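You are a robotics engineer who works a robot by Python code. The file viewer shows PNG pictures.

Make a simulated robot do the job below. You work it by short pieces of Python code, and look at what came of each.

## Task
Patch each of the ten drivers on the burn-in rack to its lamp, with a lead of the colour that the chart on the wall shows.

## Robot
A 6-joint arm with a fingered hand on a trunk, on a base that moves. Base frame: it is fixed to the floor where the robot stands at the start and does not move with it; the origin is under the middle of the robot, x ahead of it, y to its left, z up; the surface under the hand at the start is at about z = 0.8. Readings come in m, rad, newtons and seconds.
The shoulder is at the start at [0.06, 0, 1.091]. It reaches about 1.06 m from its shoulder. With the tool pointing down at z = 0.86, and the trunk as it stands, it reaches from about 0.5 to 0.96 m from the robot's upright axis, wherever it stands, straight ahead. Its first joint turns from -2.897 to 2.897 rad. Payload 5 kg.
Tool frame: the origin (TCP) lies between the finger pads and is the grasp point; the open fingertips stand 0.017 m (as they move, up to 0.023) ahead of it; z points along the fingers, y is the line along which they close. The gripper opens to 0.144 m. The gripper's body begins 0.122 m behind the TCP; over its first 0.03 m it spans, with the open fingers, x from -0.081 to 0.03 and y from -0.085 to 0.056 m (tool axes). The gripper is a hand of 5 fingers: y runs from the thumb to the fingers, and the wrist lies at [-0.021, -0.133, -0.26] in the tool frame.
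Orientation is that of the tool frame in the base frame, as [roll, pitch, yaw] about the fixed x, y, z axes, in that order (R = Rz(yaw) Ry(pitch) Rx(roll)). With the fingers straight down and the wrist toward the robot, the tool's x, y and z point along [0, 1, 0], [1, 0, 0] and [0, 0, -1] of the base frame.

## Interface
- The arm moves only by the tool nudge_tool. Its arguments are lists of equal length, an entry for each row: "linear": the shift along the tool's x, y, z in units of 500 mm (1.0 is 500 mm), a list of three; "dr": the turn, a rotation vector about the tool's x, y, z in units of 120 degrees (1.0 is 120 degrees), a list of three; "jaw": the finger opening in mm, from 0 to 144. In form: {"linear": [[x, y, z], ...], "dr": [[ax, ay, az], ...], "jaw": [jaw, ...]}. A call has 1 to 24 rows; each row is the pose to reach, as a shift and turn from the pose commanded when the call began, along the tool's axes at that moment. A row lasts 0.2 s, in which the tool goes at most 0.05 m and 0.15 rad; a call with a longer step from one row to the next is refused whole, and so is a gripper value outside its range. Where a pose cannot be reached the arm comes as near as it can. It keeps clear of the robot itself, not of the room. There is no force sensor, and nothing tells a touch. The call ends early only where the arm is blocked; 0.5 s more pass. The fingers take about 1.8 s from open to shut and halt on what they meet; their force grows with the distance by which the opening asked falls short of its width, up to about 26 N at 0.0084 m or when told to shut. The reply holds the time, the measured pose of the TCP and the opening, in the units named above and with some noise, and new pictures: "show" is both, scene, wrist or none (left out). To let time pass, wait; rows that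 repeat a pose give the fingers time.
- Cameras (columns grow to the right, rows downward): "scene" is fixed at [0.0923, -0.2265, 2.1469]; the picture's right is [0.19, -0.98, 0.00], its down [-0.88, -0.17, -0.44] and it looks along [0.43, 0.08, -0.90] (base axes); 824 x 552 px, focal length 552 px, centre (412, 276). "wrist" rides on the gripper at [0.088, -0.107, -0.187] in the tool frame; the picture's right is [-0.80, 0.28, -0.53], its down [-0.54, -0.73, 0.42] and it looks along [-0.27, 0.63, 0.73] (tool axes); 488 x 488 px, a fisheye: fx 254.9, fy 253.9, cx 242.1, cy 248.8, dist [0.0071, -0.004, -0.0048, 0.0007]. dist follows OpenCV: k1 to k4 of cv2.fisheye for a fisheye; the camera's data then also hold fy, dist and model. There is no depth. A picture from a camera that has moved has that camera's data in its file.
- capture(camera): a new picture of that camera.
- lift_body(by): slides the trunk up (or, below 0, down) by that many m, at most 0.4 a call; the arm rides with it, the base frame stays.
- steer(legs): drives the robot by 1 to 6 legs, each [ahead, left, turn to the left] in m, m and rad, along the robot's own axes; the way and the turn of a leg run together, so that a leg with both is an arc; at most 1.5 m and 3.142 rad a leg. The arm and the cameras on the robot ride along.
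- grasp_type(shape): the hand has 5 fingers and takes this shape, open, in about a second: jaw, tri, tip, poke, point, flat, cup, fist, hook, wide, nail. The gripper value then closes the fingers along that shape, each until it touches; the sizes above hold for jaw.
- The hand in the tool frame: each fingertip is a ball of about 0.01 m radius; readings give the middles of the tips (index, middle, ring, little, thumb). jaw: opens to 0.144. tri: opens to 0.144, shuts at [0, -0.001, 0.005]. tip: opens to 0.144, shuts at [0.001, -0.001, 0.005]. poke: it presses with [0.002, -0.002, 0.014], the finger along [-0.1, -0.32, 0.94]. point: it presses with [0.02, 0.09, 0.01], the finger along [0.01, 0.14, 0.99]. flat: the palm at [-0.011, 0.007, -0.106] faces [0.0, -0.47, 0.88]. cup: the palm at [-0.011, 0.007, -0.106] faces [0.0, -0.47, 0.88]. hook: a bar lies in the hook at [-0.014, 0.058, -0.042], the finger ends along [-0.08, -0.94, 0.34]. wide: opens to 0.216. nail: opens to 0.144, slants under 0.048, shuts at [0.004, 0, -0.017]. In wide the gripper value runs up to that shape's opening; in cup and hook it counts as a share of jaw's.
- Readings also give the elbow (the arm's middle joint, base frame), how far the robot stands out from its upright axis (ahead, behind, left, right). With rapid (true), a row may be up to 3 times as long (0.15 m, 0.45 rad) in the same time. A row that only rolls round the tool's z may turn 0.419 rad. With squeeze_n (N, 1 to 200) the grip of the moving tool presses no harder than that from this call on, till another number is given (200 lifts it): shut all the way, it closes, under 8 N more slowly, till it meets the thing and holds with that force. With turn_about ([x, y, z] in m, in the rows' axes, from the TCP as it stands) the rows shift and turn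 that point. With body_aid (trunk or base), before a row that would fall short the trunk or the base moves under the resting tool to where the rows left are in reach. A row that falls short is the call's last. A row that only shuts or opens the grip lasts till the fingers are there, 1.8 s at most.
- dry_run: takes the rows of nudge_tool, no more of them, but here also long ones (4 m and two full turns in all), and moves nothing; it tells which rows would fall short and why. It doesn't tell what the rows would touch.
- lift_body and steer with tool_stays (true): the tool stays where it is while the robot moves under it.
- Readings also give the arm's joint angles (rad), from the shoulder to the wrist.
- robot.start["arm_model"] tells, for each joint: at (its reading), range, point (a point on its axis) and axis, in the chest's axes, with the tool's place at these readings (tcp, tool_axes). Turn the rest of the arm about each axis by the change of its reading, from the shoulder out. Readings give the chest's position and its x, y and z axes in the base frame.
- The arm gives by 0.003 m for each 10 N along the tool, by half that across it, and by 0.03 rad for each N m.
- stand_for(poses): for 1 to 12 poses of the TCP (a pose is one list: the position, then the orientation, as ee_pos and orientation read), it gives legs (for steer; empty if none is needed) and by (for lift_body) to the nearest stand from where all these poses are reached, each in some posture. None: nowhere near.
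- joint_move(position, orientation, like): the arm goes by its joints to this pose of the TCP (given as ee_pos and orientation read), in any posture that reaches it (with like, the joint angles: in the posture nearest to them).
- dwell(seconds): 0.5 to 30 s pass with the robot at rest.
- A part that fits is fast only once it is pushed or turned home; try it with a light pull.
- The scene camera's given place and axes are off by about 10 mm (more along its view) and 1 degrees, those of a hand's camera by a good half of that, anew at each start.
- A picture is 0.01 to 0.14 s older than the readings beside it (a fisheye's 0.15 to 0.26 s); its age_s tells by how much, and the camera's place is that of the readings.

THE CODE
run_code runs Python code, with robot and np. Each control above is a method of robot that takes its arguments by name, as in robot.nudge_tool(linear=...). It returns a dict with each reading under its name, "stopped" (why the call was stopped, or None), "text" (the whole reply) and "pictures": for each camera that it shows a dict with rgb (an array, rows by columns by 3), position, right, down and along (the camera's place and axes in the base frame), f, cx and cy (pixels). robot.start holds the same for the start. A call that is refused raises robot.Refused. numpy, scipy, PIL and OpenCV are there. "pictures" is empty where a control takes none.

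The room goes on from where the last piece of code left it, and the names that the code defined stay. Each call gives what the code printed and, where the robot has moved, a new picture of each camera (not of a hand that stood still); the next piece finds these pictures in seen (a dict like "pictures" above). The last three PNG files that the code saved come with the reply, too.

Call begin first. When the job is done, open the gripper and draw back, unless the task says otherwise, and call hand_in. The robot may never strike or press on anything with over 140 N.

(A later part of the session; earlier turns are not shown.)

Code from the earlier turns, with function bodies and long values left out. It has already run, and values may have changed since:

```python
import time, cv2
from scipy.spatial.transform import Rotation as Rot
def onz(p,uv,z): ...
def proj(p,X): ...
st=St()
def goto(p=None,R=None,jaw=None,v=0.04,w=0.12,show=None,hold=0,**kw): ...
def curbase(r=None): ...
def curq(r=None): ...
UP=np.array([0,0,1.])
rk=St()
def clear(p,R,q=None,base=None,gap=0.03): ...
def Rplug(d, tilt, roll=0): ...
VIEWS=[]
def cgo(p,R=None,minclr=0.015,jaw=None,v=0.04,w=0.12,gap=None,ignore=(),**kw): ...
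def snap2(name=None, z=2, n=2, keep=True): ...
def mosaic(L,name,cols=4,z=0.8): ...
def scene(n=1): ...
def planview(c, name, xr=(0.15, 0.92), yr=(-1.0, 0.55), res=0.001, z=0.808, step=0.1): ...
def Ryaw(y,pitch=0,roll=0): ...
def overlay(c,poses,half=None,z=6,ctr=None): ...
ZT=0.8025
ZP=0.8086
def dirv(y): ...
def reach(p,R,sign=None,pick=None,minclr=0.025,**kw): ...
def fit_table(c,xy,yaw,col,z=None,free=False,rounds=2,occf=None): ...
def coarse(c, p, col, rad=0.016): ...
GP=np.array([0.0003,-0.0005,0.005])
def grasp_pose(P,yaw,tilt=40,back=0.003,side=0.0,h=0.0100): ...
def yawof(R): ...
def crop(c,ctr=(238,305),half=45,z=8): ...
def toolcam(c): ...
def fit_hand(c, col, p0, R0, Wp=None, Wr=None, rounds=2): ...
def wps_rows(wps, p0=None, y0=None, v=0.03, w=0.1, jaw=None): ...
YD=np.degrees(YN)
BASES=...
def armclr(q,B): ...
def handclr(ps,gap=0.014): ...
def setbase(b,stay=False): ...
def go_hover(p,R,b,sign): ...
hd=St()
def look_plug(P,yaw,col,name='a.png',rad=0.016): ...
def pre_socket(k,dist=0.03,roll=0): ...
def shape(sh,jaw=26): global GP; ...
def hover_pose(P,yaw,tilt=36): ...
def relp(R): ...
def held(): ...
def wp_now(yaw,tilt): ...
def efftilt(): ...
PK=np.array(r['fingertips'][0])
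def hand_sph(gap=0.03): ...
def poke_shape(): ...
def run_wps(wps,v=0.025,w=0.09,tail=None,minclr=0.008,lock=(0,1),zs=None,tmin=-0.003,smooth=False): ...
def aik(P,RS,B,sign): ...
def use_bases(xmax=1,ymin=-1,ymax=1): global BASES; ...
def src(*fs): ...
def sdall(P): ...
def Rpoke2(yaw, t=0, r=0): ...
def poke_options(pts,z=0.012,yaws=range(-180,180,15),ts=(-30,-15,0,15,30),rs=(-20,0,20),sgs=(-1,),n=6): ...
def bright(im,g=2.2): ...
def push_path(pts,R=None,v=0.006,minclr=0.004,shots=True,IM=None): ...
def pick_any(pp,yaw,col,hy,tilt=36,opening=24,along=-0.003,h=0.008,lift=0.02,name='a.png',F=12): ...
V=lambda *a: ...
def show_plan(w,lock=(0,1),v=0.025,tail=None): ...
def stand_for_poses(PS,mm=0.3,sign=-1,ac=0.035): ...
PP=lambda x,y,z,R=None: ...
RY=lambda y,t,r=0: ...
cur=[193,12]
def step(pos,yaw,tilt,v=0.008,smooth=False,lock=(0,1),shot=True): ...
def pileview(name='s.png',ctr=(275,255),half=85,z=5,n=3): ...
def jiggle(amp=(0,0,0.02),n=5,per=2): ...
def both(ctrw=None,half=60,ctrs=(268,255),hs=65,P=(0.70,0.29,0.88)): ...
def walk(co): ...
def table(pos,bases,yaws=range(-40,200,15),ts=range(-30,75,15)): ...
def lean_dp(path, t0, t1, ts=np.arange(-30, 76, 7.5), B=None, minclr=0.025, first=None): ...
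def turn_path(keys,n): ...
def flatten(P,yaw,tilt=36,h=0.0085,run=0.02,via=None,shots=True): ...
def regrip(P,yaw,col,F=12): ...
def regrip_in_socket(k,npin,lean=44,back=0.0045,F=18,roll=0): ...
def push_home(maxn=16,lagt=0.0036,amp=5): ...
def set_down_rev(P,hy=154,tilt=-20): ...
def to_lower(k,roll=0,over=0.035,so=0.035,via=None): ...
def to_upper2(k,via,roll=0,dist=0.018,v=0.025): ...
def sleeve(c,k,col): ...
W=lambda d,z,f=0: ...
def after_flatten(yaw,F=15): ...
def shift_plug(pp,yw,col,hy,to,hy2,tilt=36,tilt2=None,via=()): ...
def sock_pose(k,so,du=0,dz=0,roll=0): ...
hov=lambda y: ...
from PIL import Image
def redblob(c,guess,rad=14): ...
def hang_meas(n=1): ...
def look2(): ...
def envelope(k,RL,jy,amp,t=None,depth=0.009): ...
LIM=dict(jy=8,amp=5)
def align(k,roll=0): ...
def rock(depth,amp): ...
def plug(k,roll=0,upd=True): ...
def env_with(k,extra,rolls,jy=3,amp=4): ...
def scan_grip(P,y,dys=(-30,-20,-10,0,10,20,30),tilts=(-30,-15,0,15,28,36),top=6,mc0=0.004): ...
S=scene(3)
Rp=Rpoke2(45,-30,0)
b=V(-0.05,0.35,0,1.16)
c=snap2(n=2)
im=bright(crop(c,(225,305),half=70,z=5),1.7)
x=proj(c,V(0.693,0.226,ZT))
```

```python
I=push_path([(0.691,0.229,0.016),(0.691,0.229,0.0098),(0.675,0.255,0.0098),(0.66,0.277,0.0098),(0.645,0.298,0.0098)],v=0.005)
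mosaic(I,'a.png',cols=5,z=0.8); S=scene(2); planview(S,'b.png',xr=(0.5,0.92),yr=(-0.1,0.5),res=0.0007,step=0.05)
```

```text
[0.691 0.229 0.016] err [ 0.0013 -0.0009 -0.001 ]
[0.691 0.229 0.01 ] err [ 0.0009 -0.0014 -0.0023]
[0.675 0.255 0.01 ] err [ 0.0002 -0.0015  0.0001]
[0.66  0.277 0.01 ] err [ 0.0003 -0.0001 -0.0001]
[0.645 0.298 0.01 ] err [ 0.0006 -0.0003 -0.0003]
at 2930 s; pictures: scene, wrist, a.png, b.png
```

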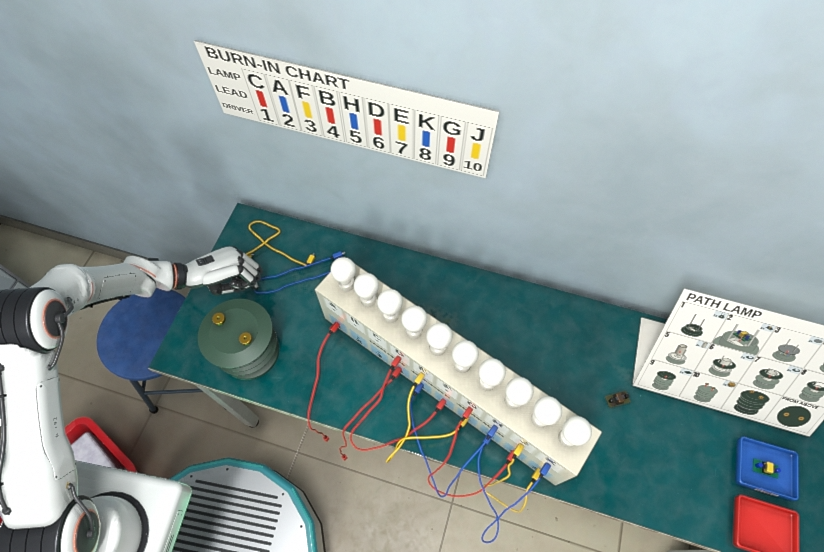

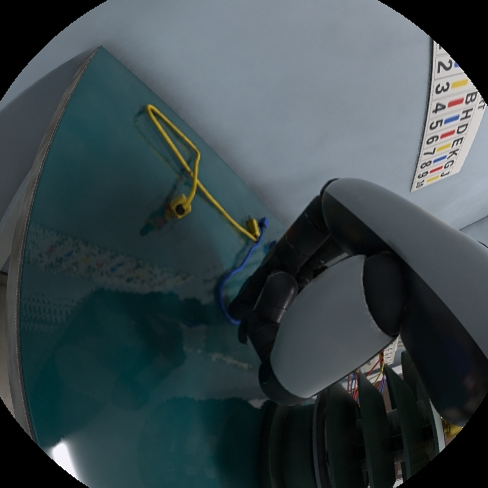

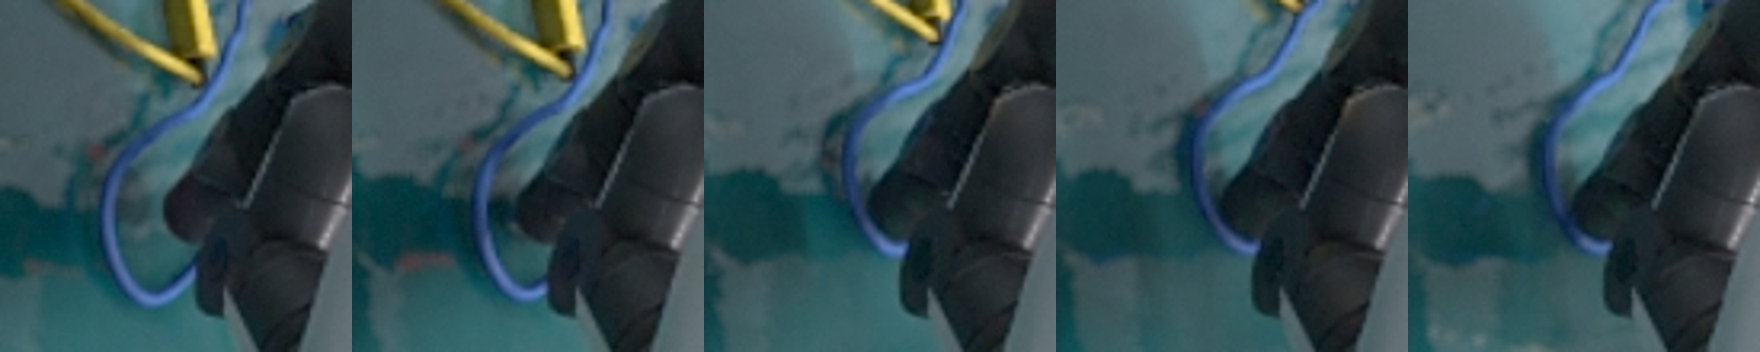

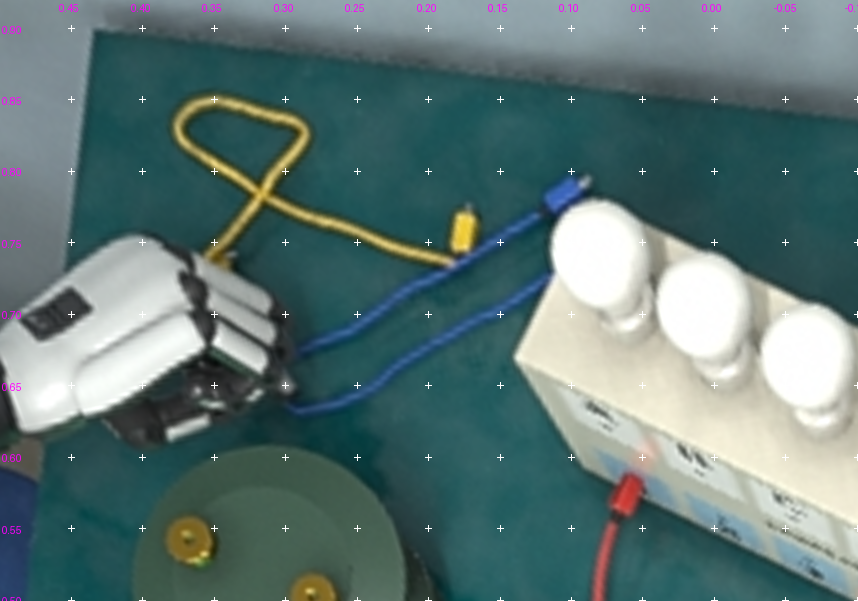

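```python
push_path([(0.65,0.29,0.012),(0.66,0.28,0.05)],shots=False,v=0.008); cgo(PP(0.69,0.26,0.16),Rp,minclr=0.02,v=0.03); shape('nail',25)
P=V(0.783,0.106,ZP)
for hy_ in (-45,-40,-35,-30):
  for t_ in (32,36):
    p,R=grasp_pose(P,np.radians(hy_),t_,0.004,0,0.008); d=dirv(np.radians(hy_)); ms=[]
    for x in (p,p+UP*0.035-d*0.035,p+UP*0.1):
        q,m=aik(x,R,BASES,-1); ms.append(np.where((armclr(q,BASES)>0.03)&(q[:,4]>0),m,-1))
    m=np.min(ms,0); print(hy_,t_,{a:b for a,b in clear(p,R,gap=0.024).items() if b<0.06},m.max().round(2),BASES[m.argmax()])
```

```text
[0.65  0.29  0.012] err [ 0.001  -0.0007 -0.0014]
[0.66 0.28 0.05] err [0.0006 0.0002 0.0004]
-45 32 {'table': 0.002, 'rack': 0.043, 'wall': 0.011} 0.04 [-0.02   0.285  0.     1.175]
-45 36 {'table': -0.002, 'rack': 0.043, 'wall': 0.022} 0.11 [-0.02   0.285  0.     1.175]
-40 32 {'table': 0.002, 'rack': 0.041, 'wall': 0.02} 0.13 [-0.02   0.285  0.     1.175]
-40 36 {'table': -0.002, 'rack': 0.041, 'wall': 0.031} 0.21 [-0.02   0.285  0.     1.175]
-35 32 {'table': 0.002, 'rack': 0.041, 'wall': 0.028} 0.23 [-0.02   0.285  0.     1.175]
-35 36 {'table': -0.002, 'rack': 0.04, 'wall': 0.04} 0.31 [-0.02   0.285  0.     1.175]
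-30 32 {'table': 0.002, 'rack': 0.039, 'wall': 0.037} 0.32 [-0.02   0.285  0.     1.175]
-30 36 {'table': -0.002, 'rack': 0.038, 'wall': 0.049} 0.41 [-0.02   0.285  0.     1.175]
at 2943 s; pictures: scene, wrist
```

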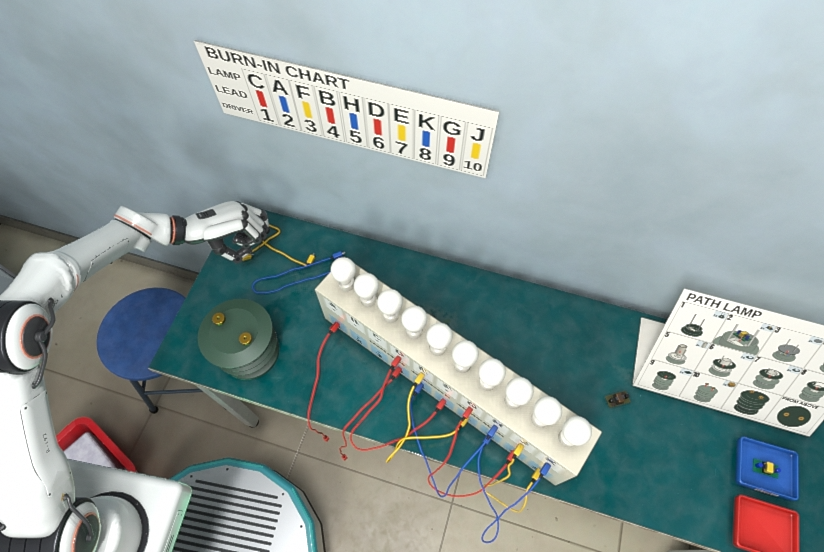

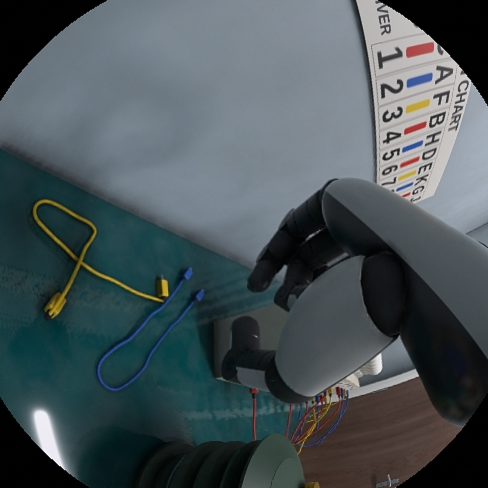

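```python
hy=-40; t=35; pg_,R=grasp_pose(P,np.radians(hy),t,0.004,0,0.008); d=dirv(np.radians(hy)); ph_=pg_+UP*0.035-d*0.035
b=V(-0.02,0.285,0,1.175); setbase(b,True); reach(ph_+UP*0.07,R,-1); print(curq()); cgo(ph_,R,minclr=0.01,ignore=('table',),v=0.015); cur[:]=[hy,t]
pp,yw,e=look_plug(P,np.radians(-53),'b'); c=VIEWS[-1]
p2,R2,e2=fit_table(c,coarse(c,V(0.745,0.08,ZP),'b',0.016),np.radians(-53),'b'); print(p2,np.degrees(yawof(R2)),e2, Ryaw(np.radians(hy)).T@(p2-pp))
```

```text
tool moved by [-0.0012  0.001  -0.0003] base [-0.0204  0.2866  0.0004  1.1737]
[-0.072  1.047  0.     1.166  2.649 -1.47   0.291]
plug [0.7819 0.1066 0.8086] yaw -54.5 fit 0.53 moved [-0.0011  0.0006]
[0.7449 0.0839 0.8086] -64.2170135070976 2.1510931668364357 [-0.0137 -0.0411  0.    ]
at 2959 s; pictures: scene, wrist, a.png
```

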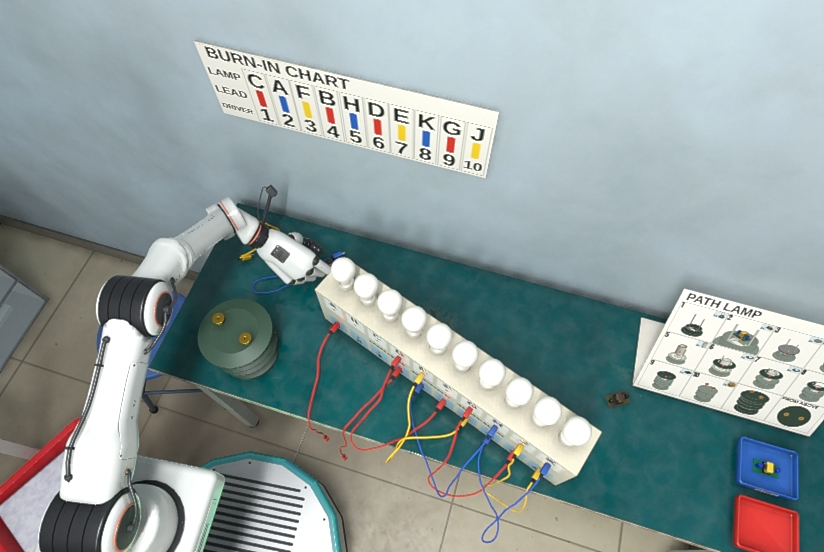

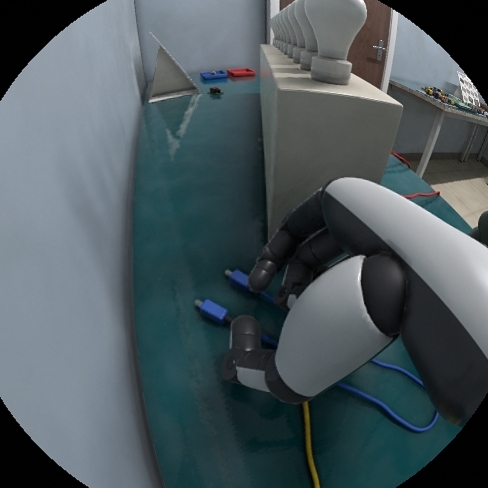

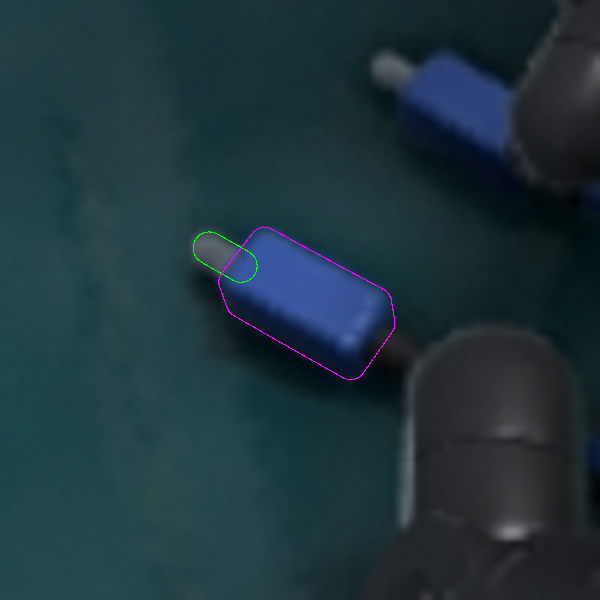

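```python
print((hand_sph(0.021)[:9]@Rplug([1,0,0],35).T[:].T[:3].T if False else np.c_[(hand_sph(0.021)[:9,:3]-GP)@Rplug([1,0,0],35).T,hand_sph(0.021)[:9,3]])*1000)
hy=-42; pick_any(pp,yw,'b',hy,tilt=35,opening=21,along=-0.004,h=0.008,F=16); cur[:]=[hy,35]
print(relp(hd.R),efftilt(),hd.R.T@(st.last['fingertips'][0]-hd.p),hd.R.T@(st.last['fingertips'][4]-hd.p))
```

```text
[[ -5.9815 -39.       8.0194  12.    ]
 [-17.5355 -50.5     28.0071  14.    ]
 [-29.0087 -47.5     56.5967  14.    ]
 [-44.169  -35.5     88.7085  14.    ]
 [ -8.8494  42.      12.1152  13.    ]
 [-23.2712  61.5     36.1986  16.    ]
 [-33.5149  61.5     59.5453  22.    ]
 [-49.4926  59.5     78.8769  25.    ]
 [  0.      -0.5      0.       6.    ]]
pressed on: height error 0.0093 -> 0.0092
in hand [ 0.0011 -0.0006 -0.0064] [-4.2 -0.5  1.2] fit 1.94 balls in plug axes [-0.0001 -0.0167  0.0101] [-0.0085  0.011   0.0121]
zerr 0.0093 gap 0.0113 0.0077 lifted [ 0.0001 -0.0011 -0.0055] fit 1.66
[-6.5  0.3 -9.5] 34.776916284483896 [ 0.0008 -0.0159  0.0096] [-0.0068  0.0109  0.013 ]
at 2977 s; pictures: scene, wrist, a.png
```

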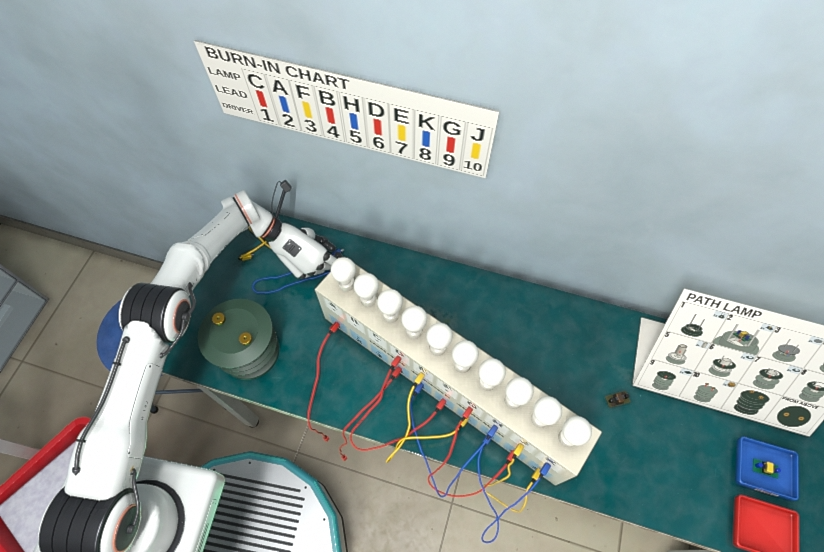

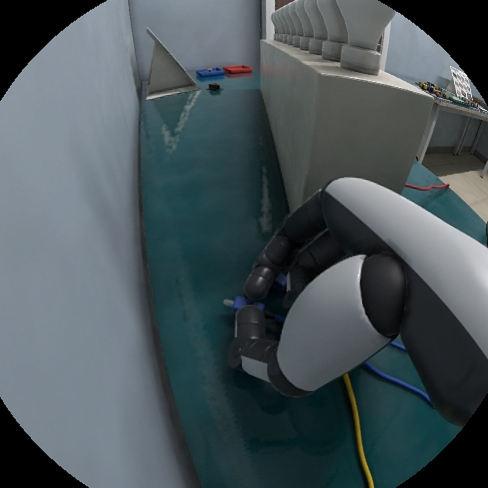

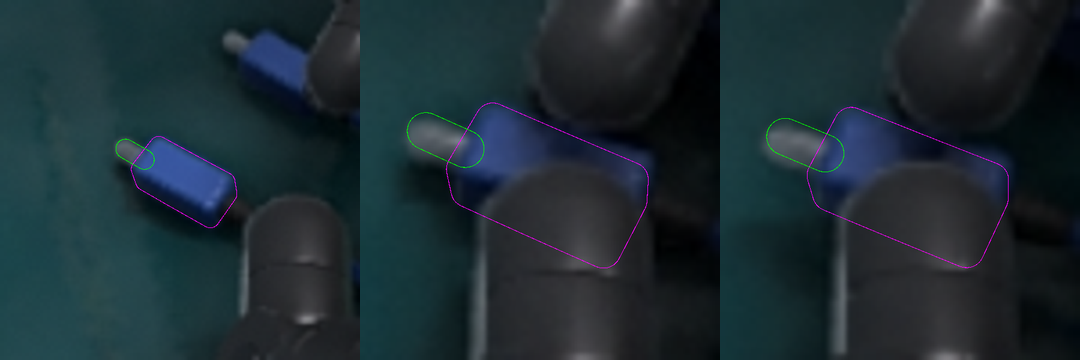

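```python
P=V(0.803,0.124,ZP); hy2=-30
p2,R2=grasp_pose(P,np.radians(hy2),35,0.004,0,0.0175); print(clear(p2,R2,gap=0.024),aik(p2,R2,curbase()[None],-1)[1],st.p,p2)
goto(jaw=0,hold=2,squeeze_n=8); cgo(p2+UP*0.008,R2,v=0.005,w=0.04,minclr=0.008,ignore=('table',)); held(); goto(p2,v=0.002,hold=2); print(st.err)
goto(jaw=24,hold=2,squeeze_n=5); goto(p2+UP*0.015,v=0.005); cur[:]=[hy2,35]
ph_=hover_pose(P,np.radians(hy2),35)[0]; cgo(ph_,R2,minclr=0.008,ignore=('table',),v=0.01)
pp,yw,e=look_plug(P,np.radians(-42),'b'); c=VIEWS[-1]
for P_,y_,col in ((V(0.745,0.084,ZP),-55,'b'),):
    p2_,R2_,e2=fit_table(c,coarse(c,P_,col,0.016),np.radians(y_),col); print(p2_,np.degrees(yawof(R2_)),e2, Ryaw(np.radians(hy2)).T@(p2_-pp))
```

```text
{'table': 0.009, 'rack': 0.065, 'lamps': 0.092, 'plamp': 0.119, 'wall': 0.028, 'sheet': 0.829, 'plugs': 0.127} [0.3839] [0.7844 0.1047 0.8147] [0.8054 0.122  0.8042]
[-0.0003  0.0003 -0.0003]
plug [0.802  0.1236 0.8086] yaw -32.3 fit 0.56 moved [-0.001  -0.0004]
[0.7567 0.0758 0.8086] -46.59731095565451 10.311389223905707 [-0.0154 -0.064   0.    ]
at 2993 s; pictures: scene, wrist, a.png
```

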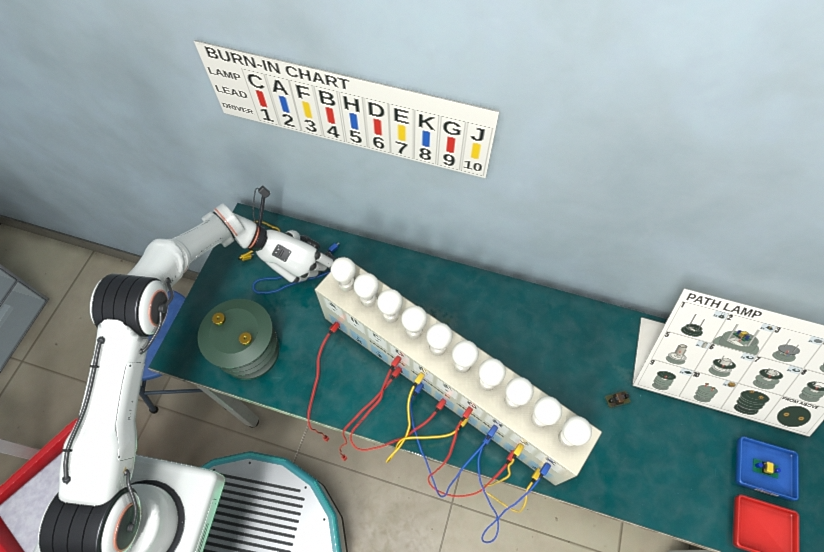

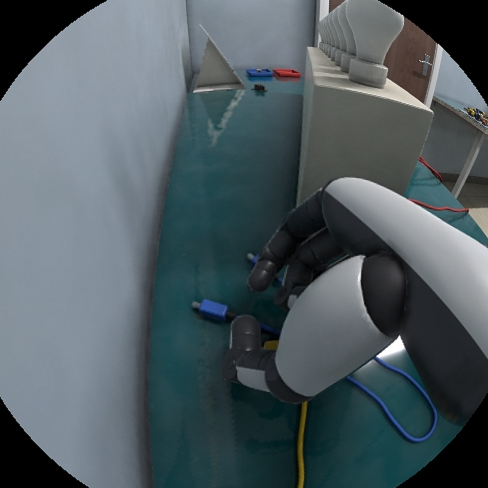

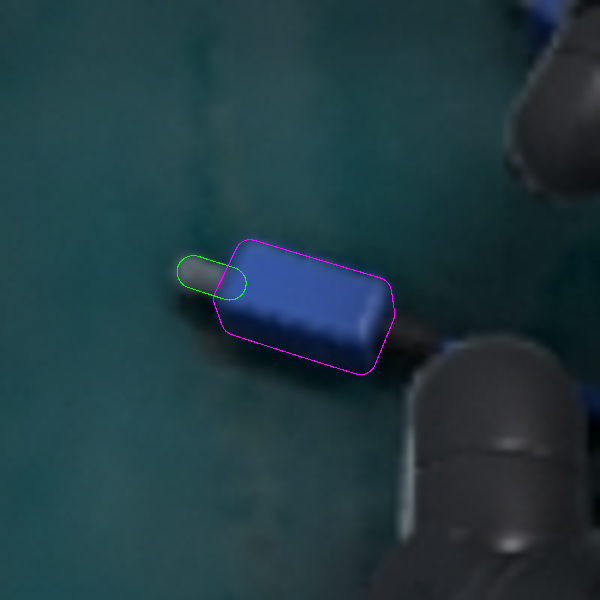

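```python
def probe_down(pp,yw,hy,tilt,opening=22,along=-0.004,h=0.008):
    p,R=grasp_pose(np.array(pp)+dirv(yw)*along,np.radians(hy),tilt,0,0,h)
    cgo(p+UP*0.022,R,jaw=opening,v=0.02,minclr=0.003,ignore=('table',))
    for dz in (0.010,0.006,0.003):
        goto(p+UP*dz,v=0.004,hold=2); print('dz',dz,'err',st.err)
        if st.err[2]>0.0022: goto(p+UP*0.022,v=0.008); return False
    return True
ok=probe_down(pp,yw,-32,34)
if ok:
    pick_any(pp,yw,'b',-32,tilt=34,opening=22,along=-0.004,h=0.008,F=16); cur[:]=[-32,34]
    print(relp(hd.R),efftilt(),hd.R.T@(st.last['fingertips'][0]-hd.p),hd.R.T@(st.last['fingertips'][4]-hd.p))
```

```text
dz 0.01 err [ 0.      0.0003 -0.0003]
dz 0.006 err [ 0.0014  0.0002 -0.0003]
dz 0.003 err [ 0.0008 -0.0007  0.0005]
pressed on: height error 0.0019 -> 0.0016
in hand [ 0.006  -0.0018 -0.0128] [0.9 1.7 9. ] fit 1.36 balls in plug axes [-0.005  -0.0144  0.0025] [-0.0034  0.016   0.0044]
zerr 0.0019 gap 0.0096 0.0078 lifted [ 0.0059 -0.0019 -0.0125] fit 1.47
[1.6 3.7 7.7] 37.630700144054714 [-0.0044 -0.0145  0.0026] [-0.004   0.0166  0.0022]
at 3013 s; pictures: scene, wrist, a.png
```

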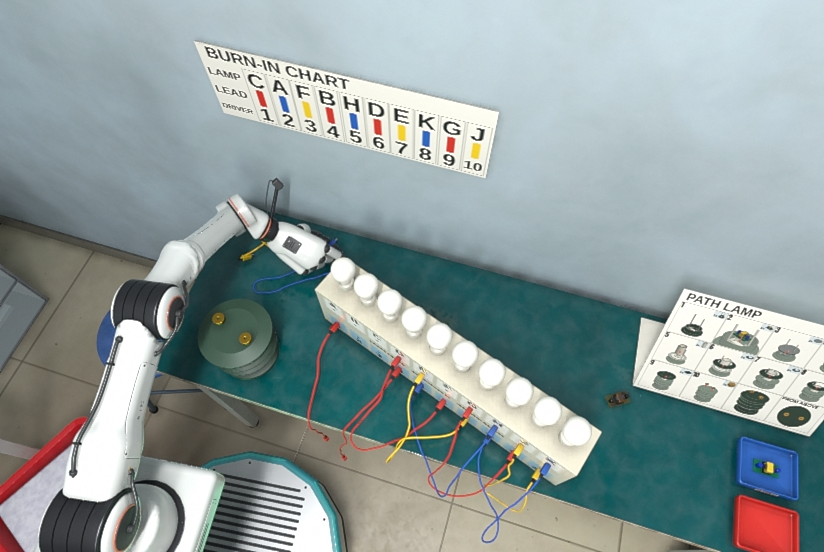

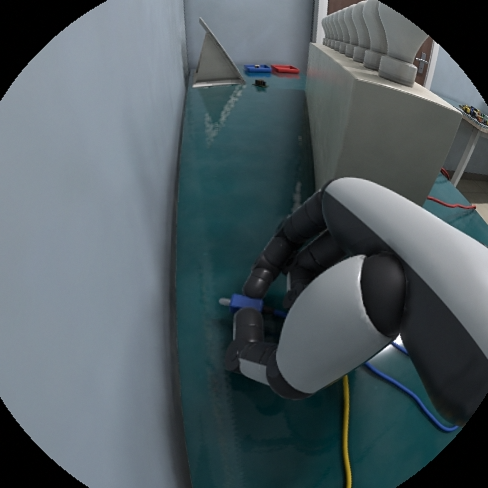

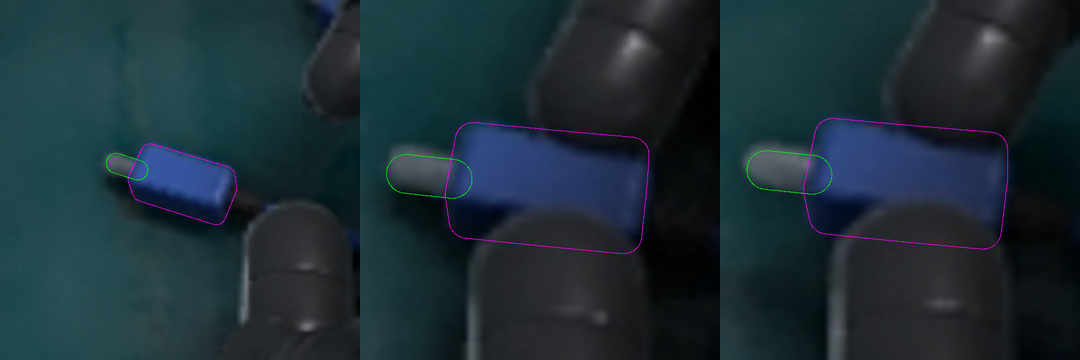

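```python
G2=(hd.p.copy(),hd.R.copy())
w=[wp_now(*cur),(V(0.79,0.15,0.90),-22,37),(V(0.76,0.20,1.0),-10,45),(V(0.75,0.21,1.12),3,55),(V(0.76,0.19,1.25),5,58),(V(0.77,0.15,1.31),5,58)]
show_plan(w); run_wps(w,v=0.012,minclr=0.02); cur[:]=[5,58]; L=look2()
step((0.76,0.17,1.375),5,58,v=0.005,shot=False); L+=look2(); mosaic(L,'a.png',cols=2,z=1)
```

```text
23 ((0.01, 0.3), []) {'table': 0.041, 'wall': 0.034}
plan ((0.03, 0.3), []) 47 {'table': 0.031, 'wall': 0.028}
plan ((0.0, 0.3), []) 14 {}
at 3037 s; pictures: scene, wrist, a.png
```

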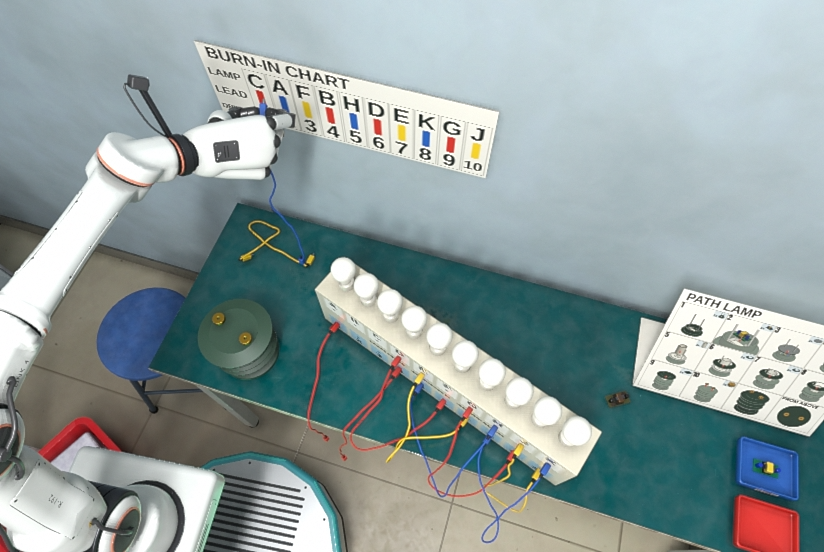

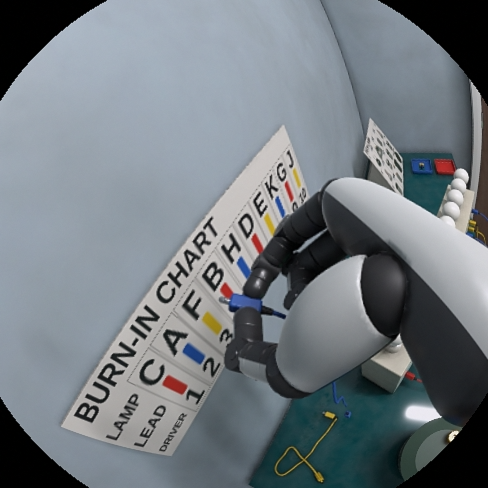

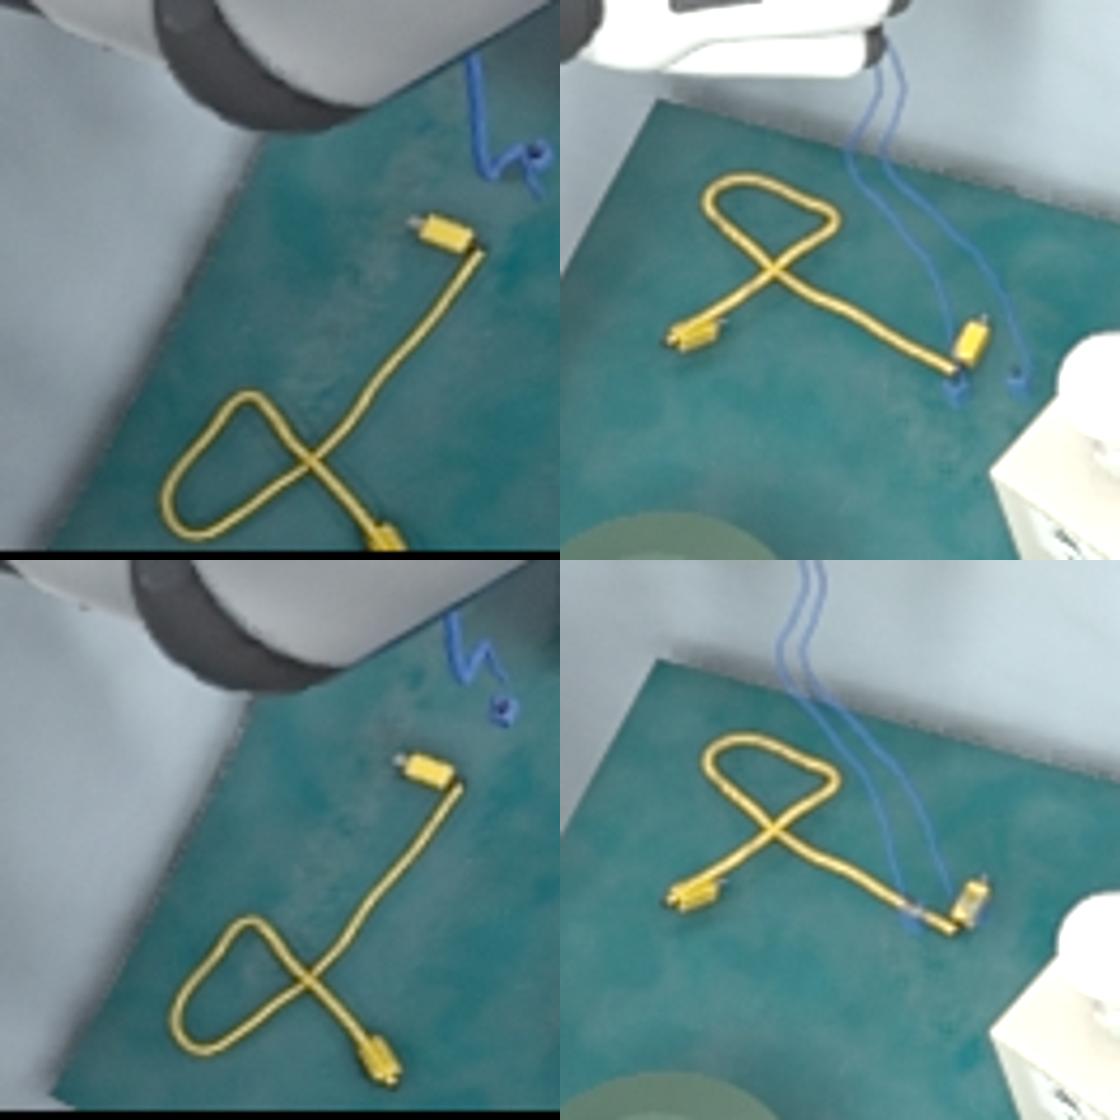

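```python
robot.dwell(seconds=4)
run_wps([wp_now(*cur),(V(0.715,0.19,1.385),5,58)],v=0.008,smooth=True); 
setbase(V(-0.2,0.15,0,1.16),True); robot.dwell(seconds=5)
S=scene(); print(proj(S,V(0.66,0.19,0.895))); Image.fromarray(crop(S,(290,260),half=90,z=5)).save('s.png')
```

```text
plan ((0.0, 0.3), []) 7 {}
  tool moved by [ 0.0028 -0.0007 -0.0007] base [-0.1978  0.1493  0.0004  1.1732]
[289.2485 274.6168]
at 3059 s; pictures: scene, wrist, s.png
```

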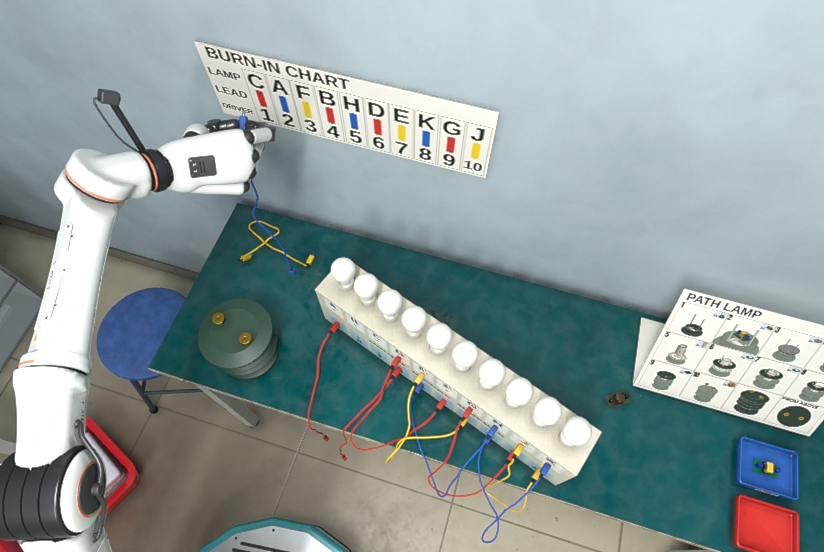

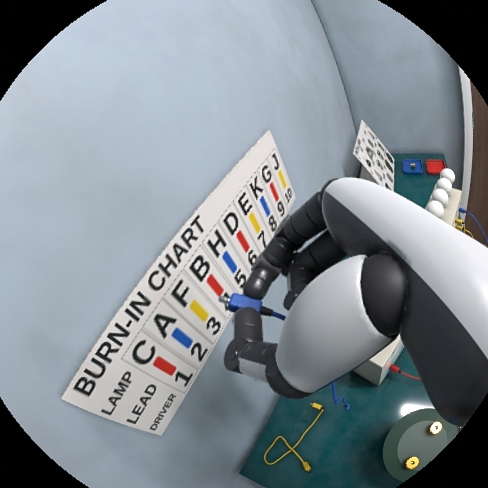

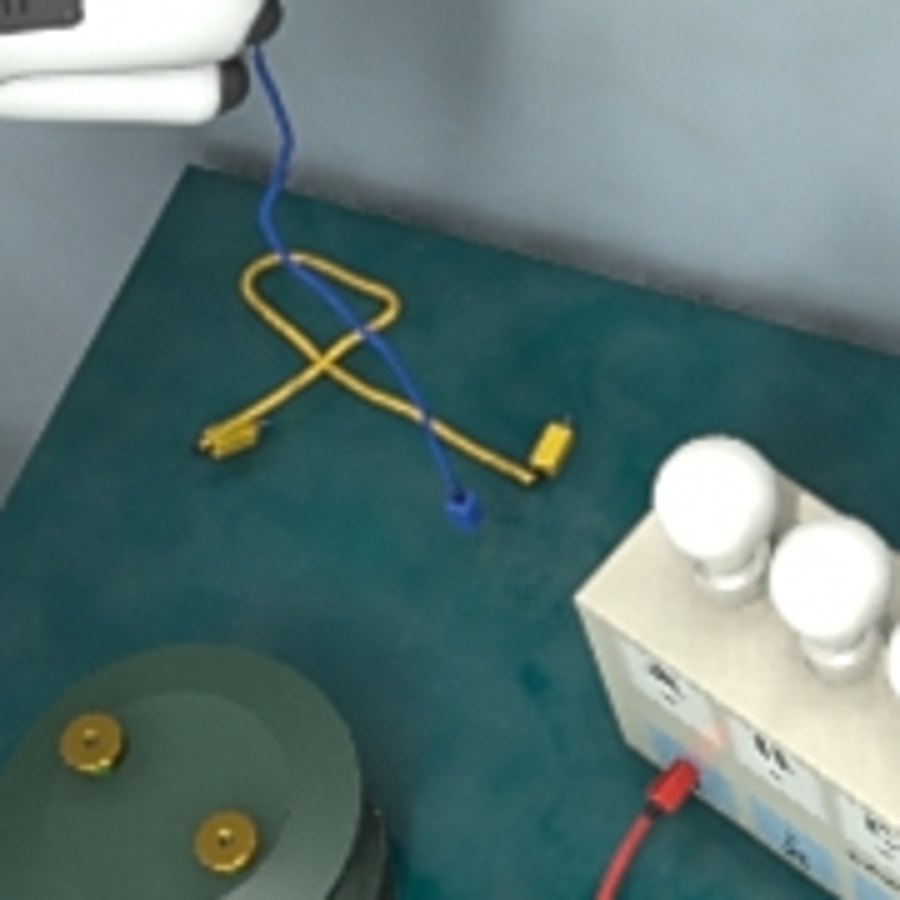

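```python
def carry_front(off,yend,z=1.385):
    use_bases(xmax=-0.15)
    w=[wp_now(*cur),(V(0.60+off,0.165,z),4,58),(V(0.56+off,0.142,z),3,58),(V(0.46+off,0.11,z),0,58),(V(0.38+off,0.09,z),0,58)]
    run_wps(w,v=0.013,smooth=True); cur[:]=[0,58]
    setbase(V(-0.38,0.18,0,1.16),True); use_bases(xmax=-0.3)
    run_wps([wp_now(*cur),(V(0.235+off,yend,z),0,58)],v=0.011,smooth=True); robot.dwell(seconds=3)
carry_front(0.05,0.055)
S=scene(); 
for k,px in (('L1',(310,425)),('L4',(345,432))): print(k,onz(S,np.array(px),ZT+0.003))
Image.fromarray(crop(S,(320,400),half=90,z=5)).save('s.png')
```

```text
plan ((0.01, 0.3), []) 26 {}
  tool moved by [ 0.0005 -0.0007 -0.0005] base [-0.3794  0.1809  0.0004  1.174 ]
plan ((0.0, 0.3), []) 14 {}
L1 [0.3181 0.0578 0.8055]
L4 [ 0.3173 -0.0288  0.8055]
at 3077 s; pictures: scene, wrist, s.png
```

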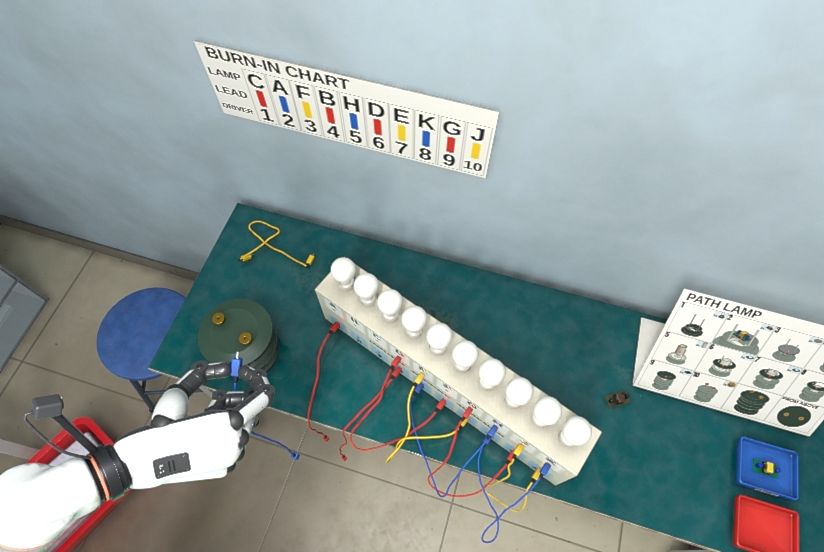

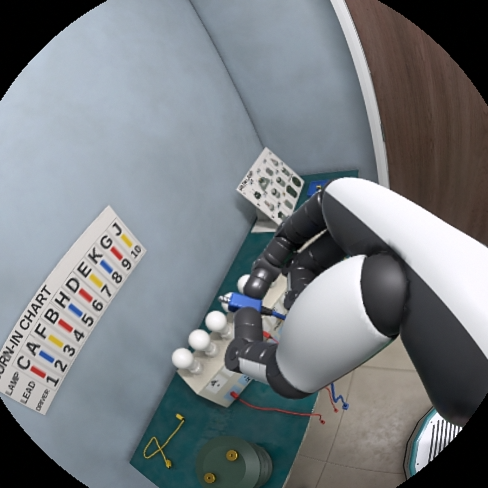

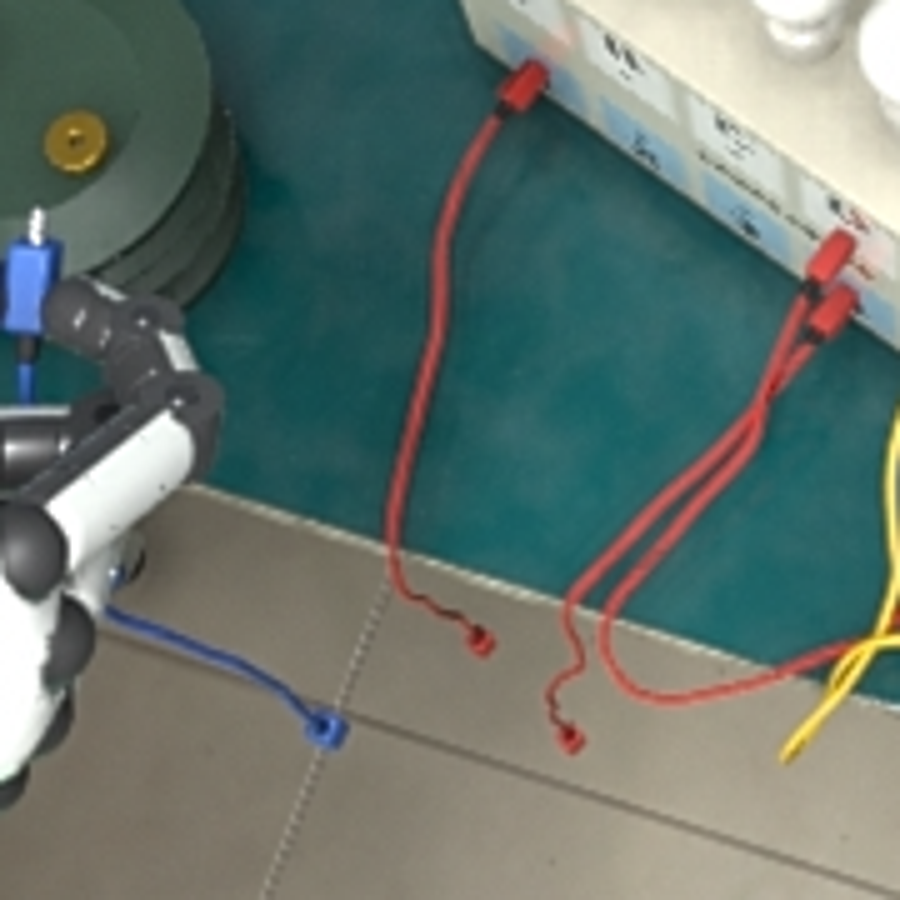

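```python
def lower_front(yend,col,G):
    w=[wp_now(*cur),(V(0.28,yend,1.30),0,55),(V(0.28,yend,1.15),0,50),(V(0.31,yend,1.03),0,40),(V(0.40,yend,0.96),0,37)]
    run_wps(w,v=0.016); cur[:]=[0,37]
    hd.p,hd.R=G; hd.tilt=efftilt(); c=snap2(n=2); im0=overlay(toolcam(c),[(hd.p,hd.R)],half=40,z=7)
    p,R,e=fit_hand(c,col,hd.p,hd.R,np.array([hd.R[:,0]/0.002,hd.R[:,1]/0.0004,hd.R[:,2]/0.001]),np.array([1/0.04,1/0.2,1/0.03]),rounds=3)
    print('lean was %.1f'%hd.tilt,p,relp(R),e,c['gap'],c['tips'][[0,4]])
    mosaic([im0,overlay(toolcam(c),[(p,R)],half=40,z=7)],'a.png',cols=2,z=1); return p,R
p,R=lower_front(0.02,'b',G2)
```

```text
plan ((0.09, 0.3), []) 32 {}
lean was 37.6 [ 0.0065 -0.0016 -0.0125] [ 0.7 -0.7  5.6] 1.2732475504730474 0.0071 [[ 0.0051  0.0133 -0.0145]
 [ 0.0035 -0.0169 -0.0186]]
at 3091 s; pictures: scene, wrist, a.png
```

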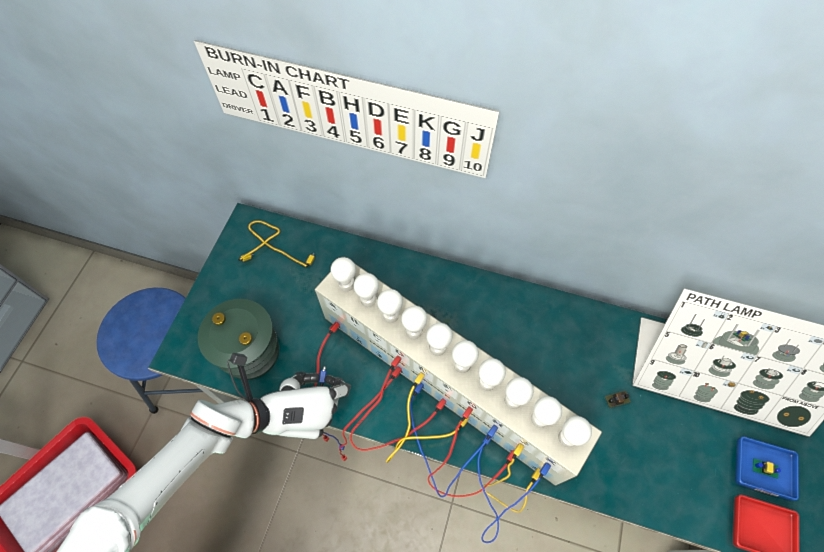

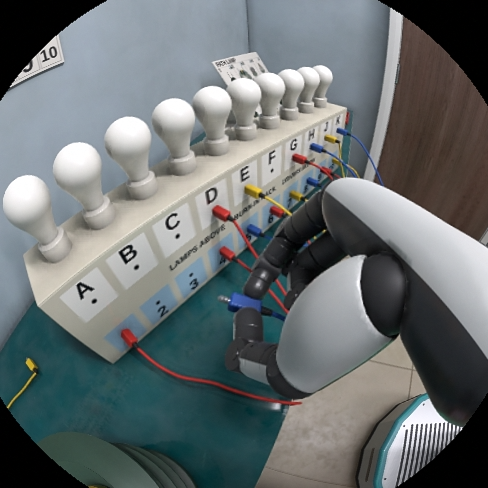

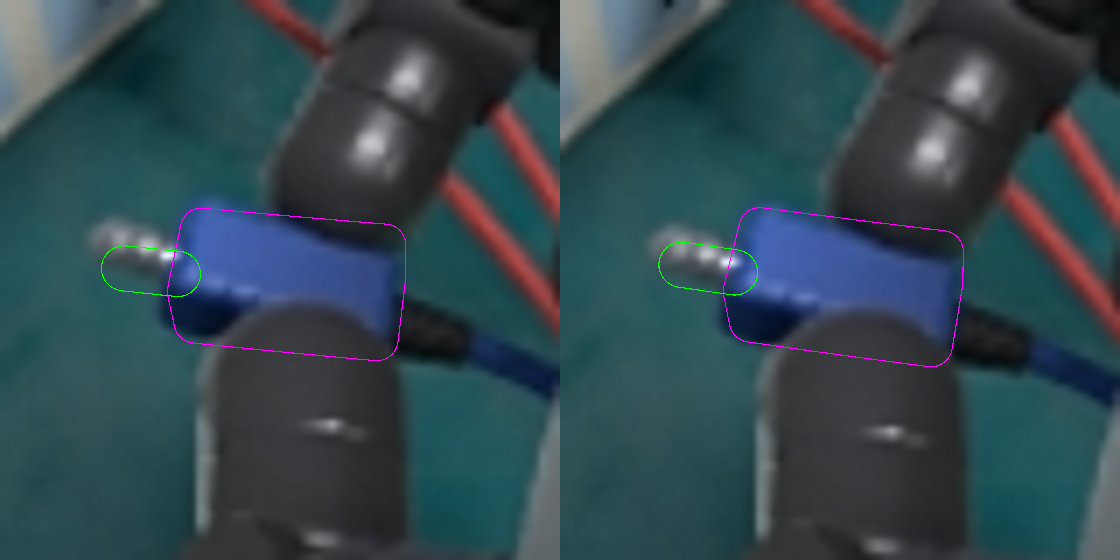

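```python
flatten((0.46,0.005),8,tilt=36)
goto(st.p-UP*0.0015,v=0.001,hold=3); print(st.err); im=crop(snap2(n=1),(245,305),half=40,z=7); Image.fromarray(bright(im,1.8)).save('b.png')
```

```text
plan ((0.02, 0.3), []) 12 {'table': 0.033, 'plugs': 0.055}
[-0.001   0.0011  0.0004] 0.03002349080303621
[-0.0009  0.0007  0.0017]
at 3104 s; pictures: scene, wrist, a.png, b.png
```

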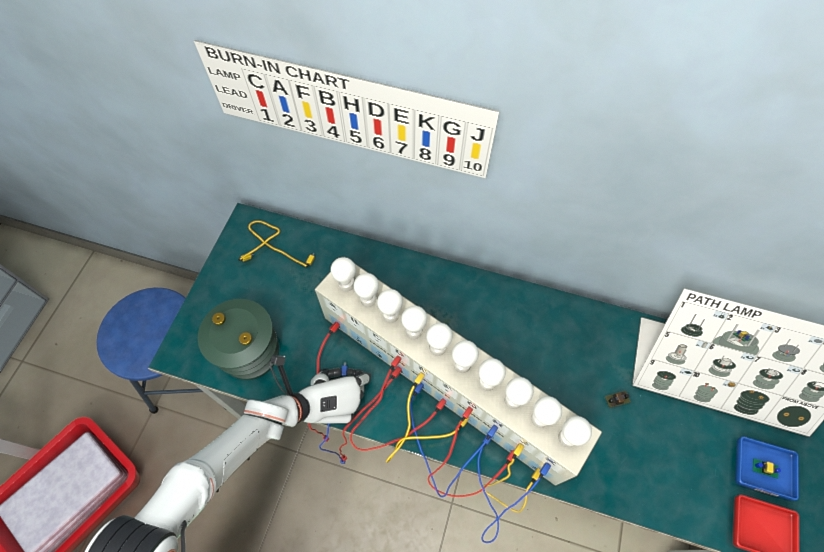

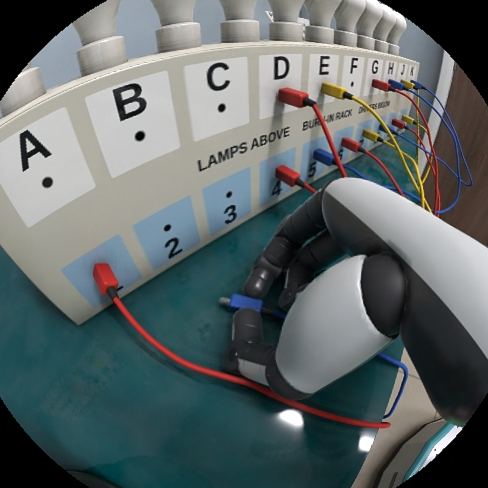

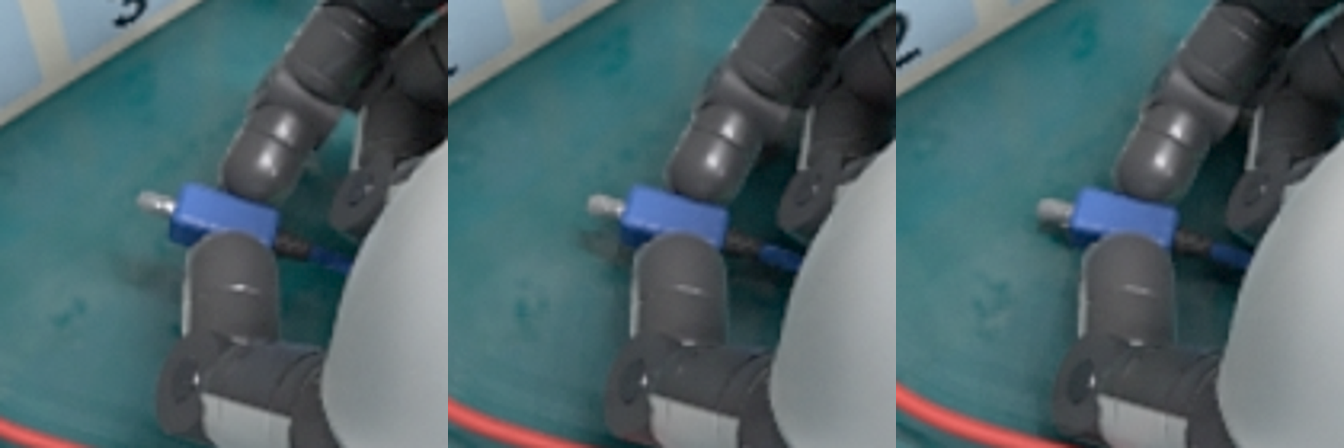

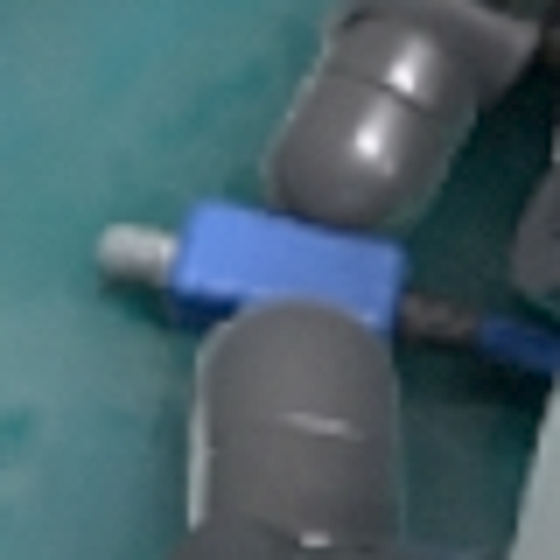

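```python
after_flatten(8,F=18); print(efftilt())
hd.tilt=34; hd.R=Rplug([1,0,0],34).T@Rot.from_rotvec(np.radians([0,0,4])).as_matrix(); t=hd.tilt; use_bases()
RL=22; LIM.update(jy=6,amp=4); env,PS=envelope('2',RL,6,4); print(env); env,PS=envelope('2',RL,3,7)
p1=pre_socket('2',0.04,RL)[0]; p=pre_socket('2',0.02,RL)[0]
w=[wp_now(*cur),(V(0.465,0.0,0.875),0,t,8),(V(0.475,0.0,0.875),-15,t,RL),(p1+UP*0.02,YD,t,RL),(p,YD,t,RL)]
b=stand_for_poses(PS+[(x[0],RY(*x[1:])) for x in w[1:]],mm=0.3); print(handclr(wps_rows([tuple(x)+(0,)*(4-len(x)) for x in w],v=0.01,w=0.09)))
```

```text
in hand [ 0.0055 -0.0024 -0.0115] [-1.3 -0.1  0.4] fit 1.18 balls in plug axes [-0.0029 -0.0155  0.0026] [-0.0051  0.0156  0.0049]
gap 0.009 0.0073 lifted [ 0.0048 -0.0029 -0.0114] [-2.6 -0.7 -0.7] fit 1.24 balls [-0.0014 -0.0156  0.0034] [-0.0057  0.014   0.0047]
35.311554695063435
{'table': 0.021, 'rack': 0.005, 'lamps': 0.024, 'plamp': 0.037, 'plugs': 0.022}
stand [-0.15  0.1   0.    1.16] 0.3
{'table': 0.026, 'rack': 0.038, 'lamps': 0.068, 'plamp': 0.058, 'wall': 0.336, 'sheet': 0.672, 'plugs': 0.033}
at 3110 s; pictures: scene, wrist, b.png
```

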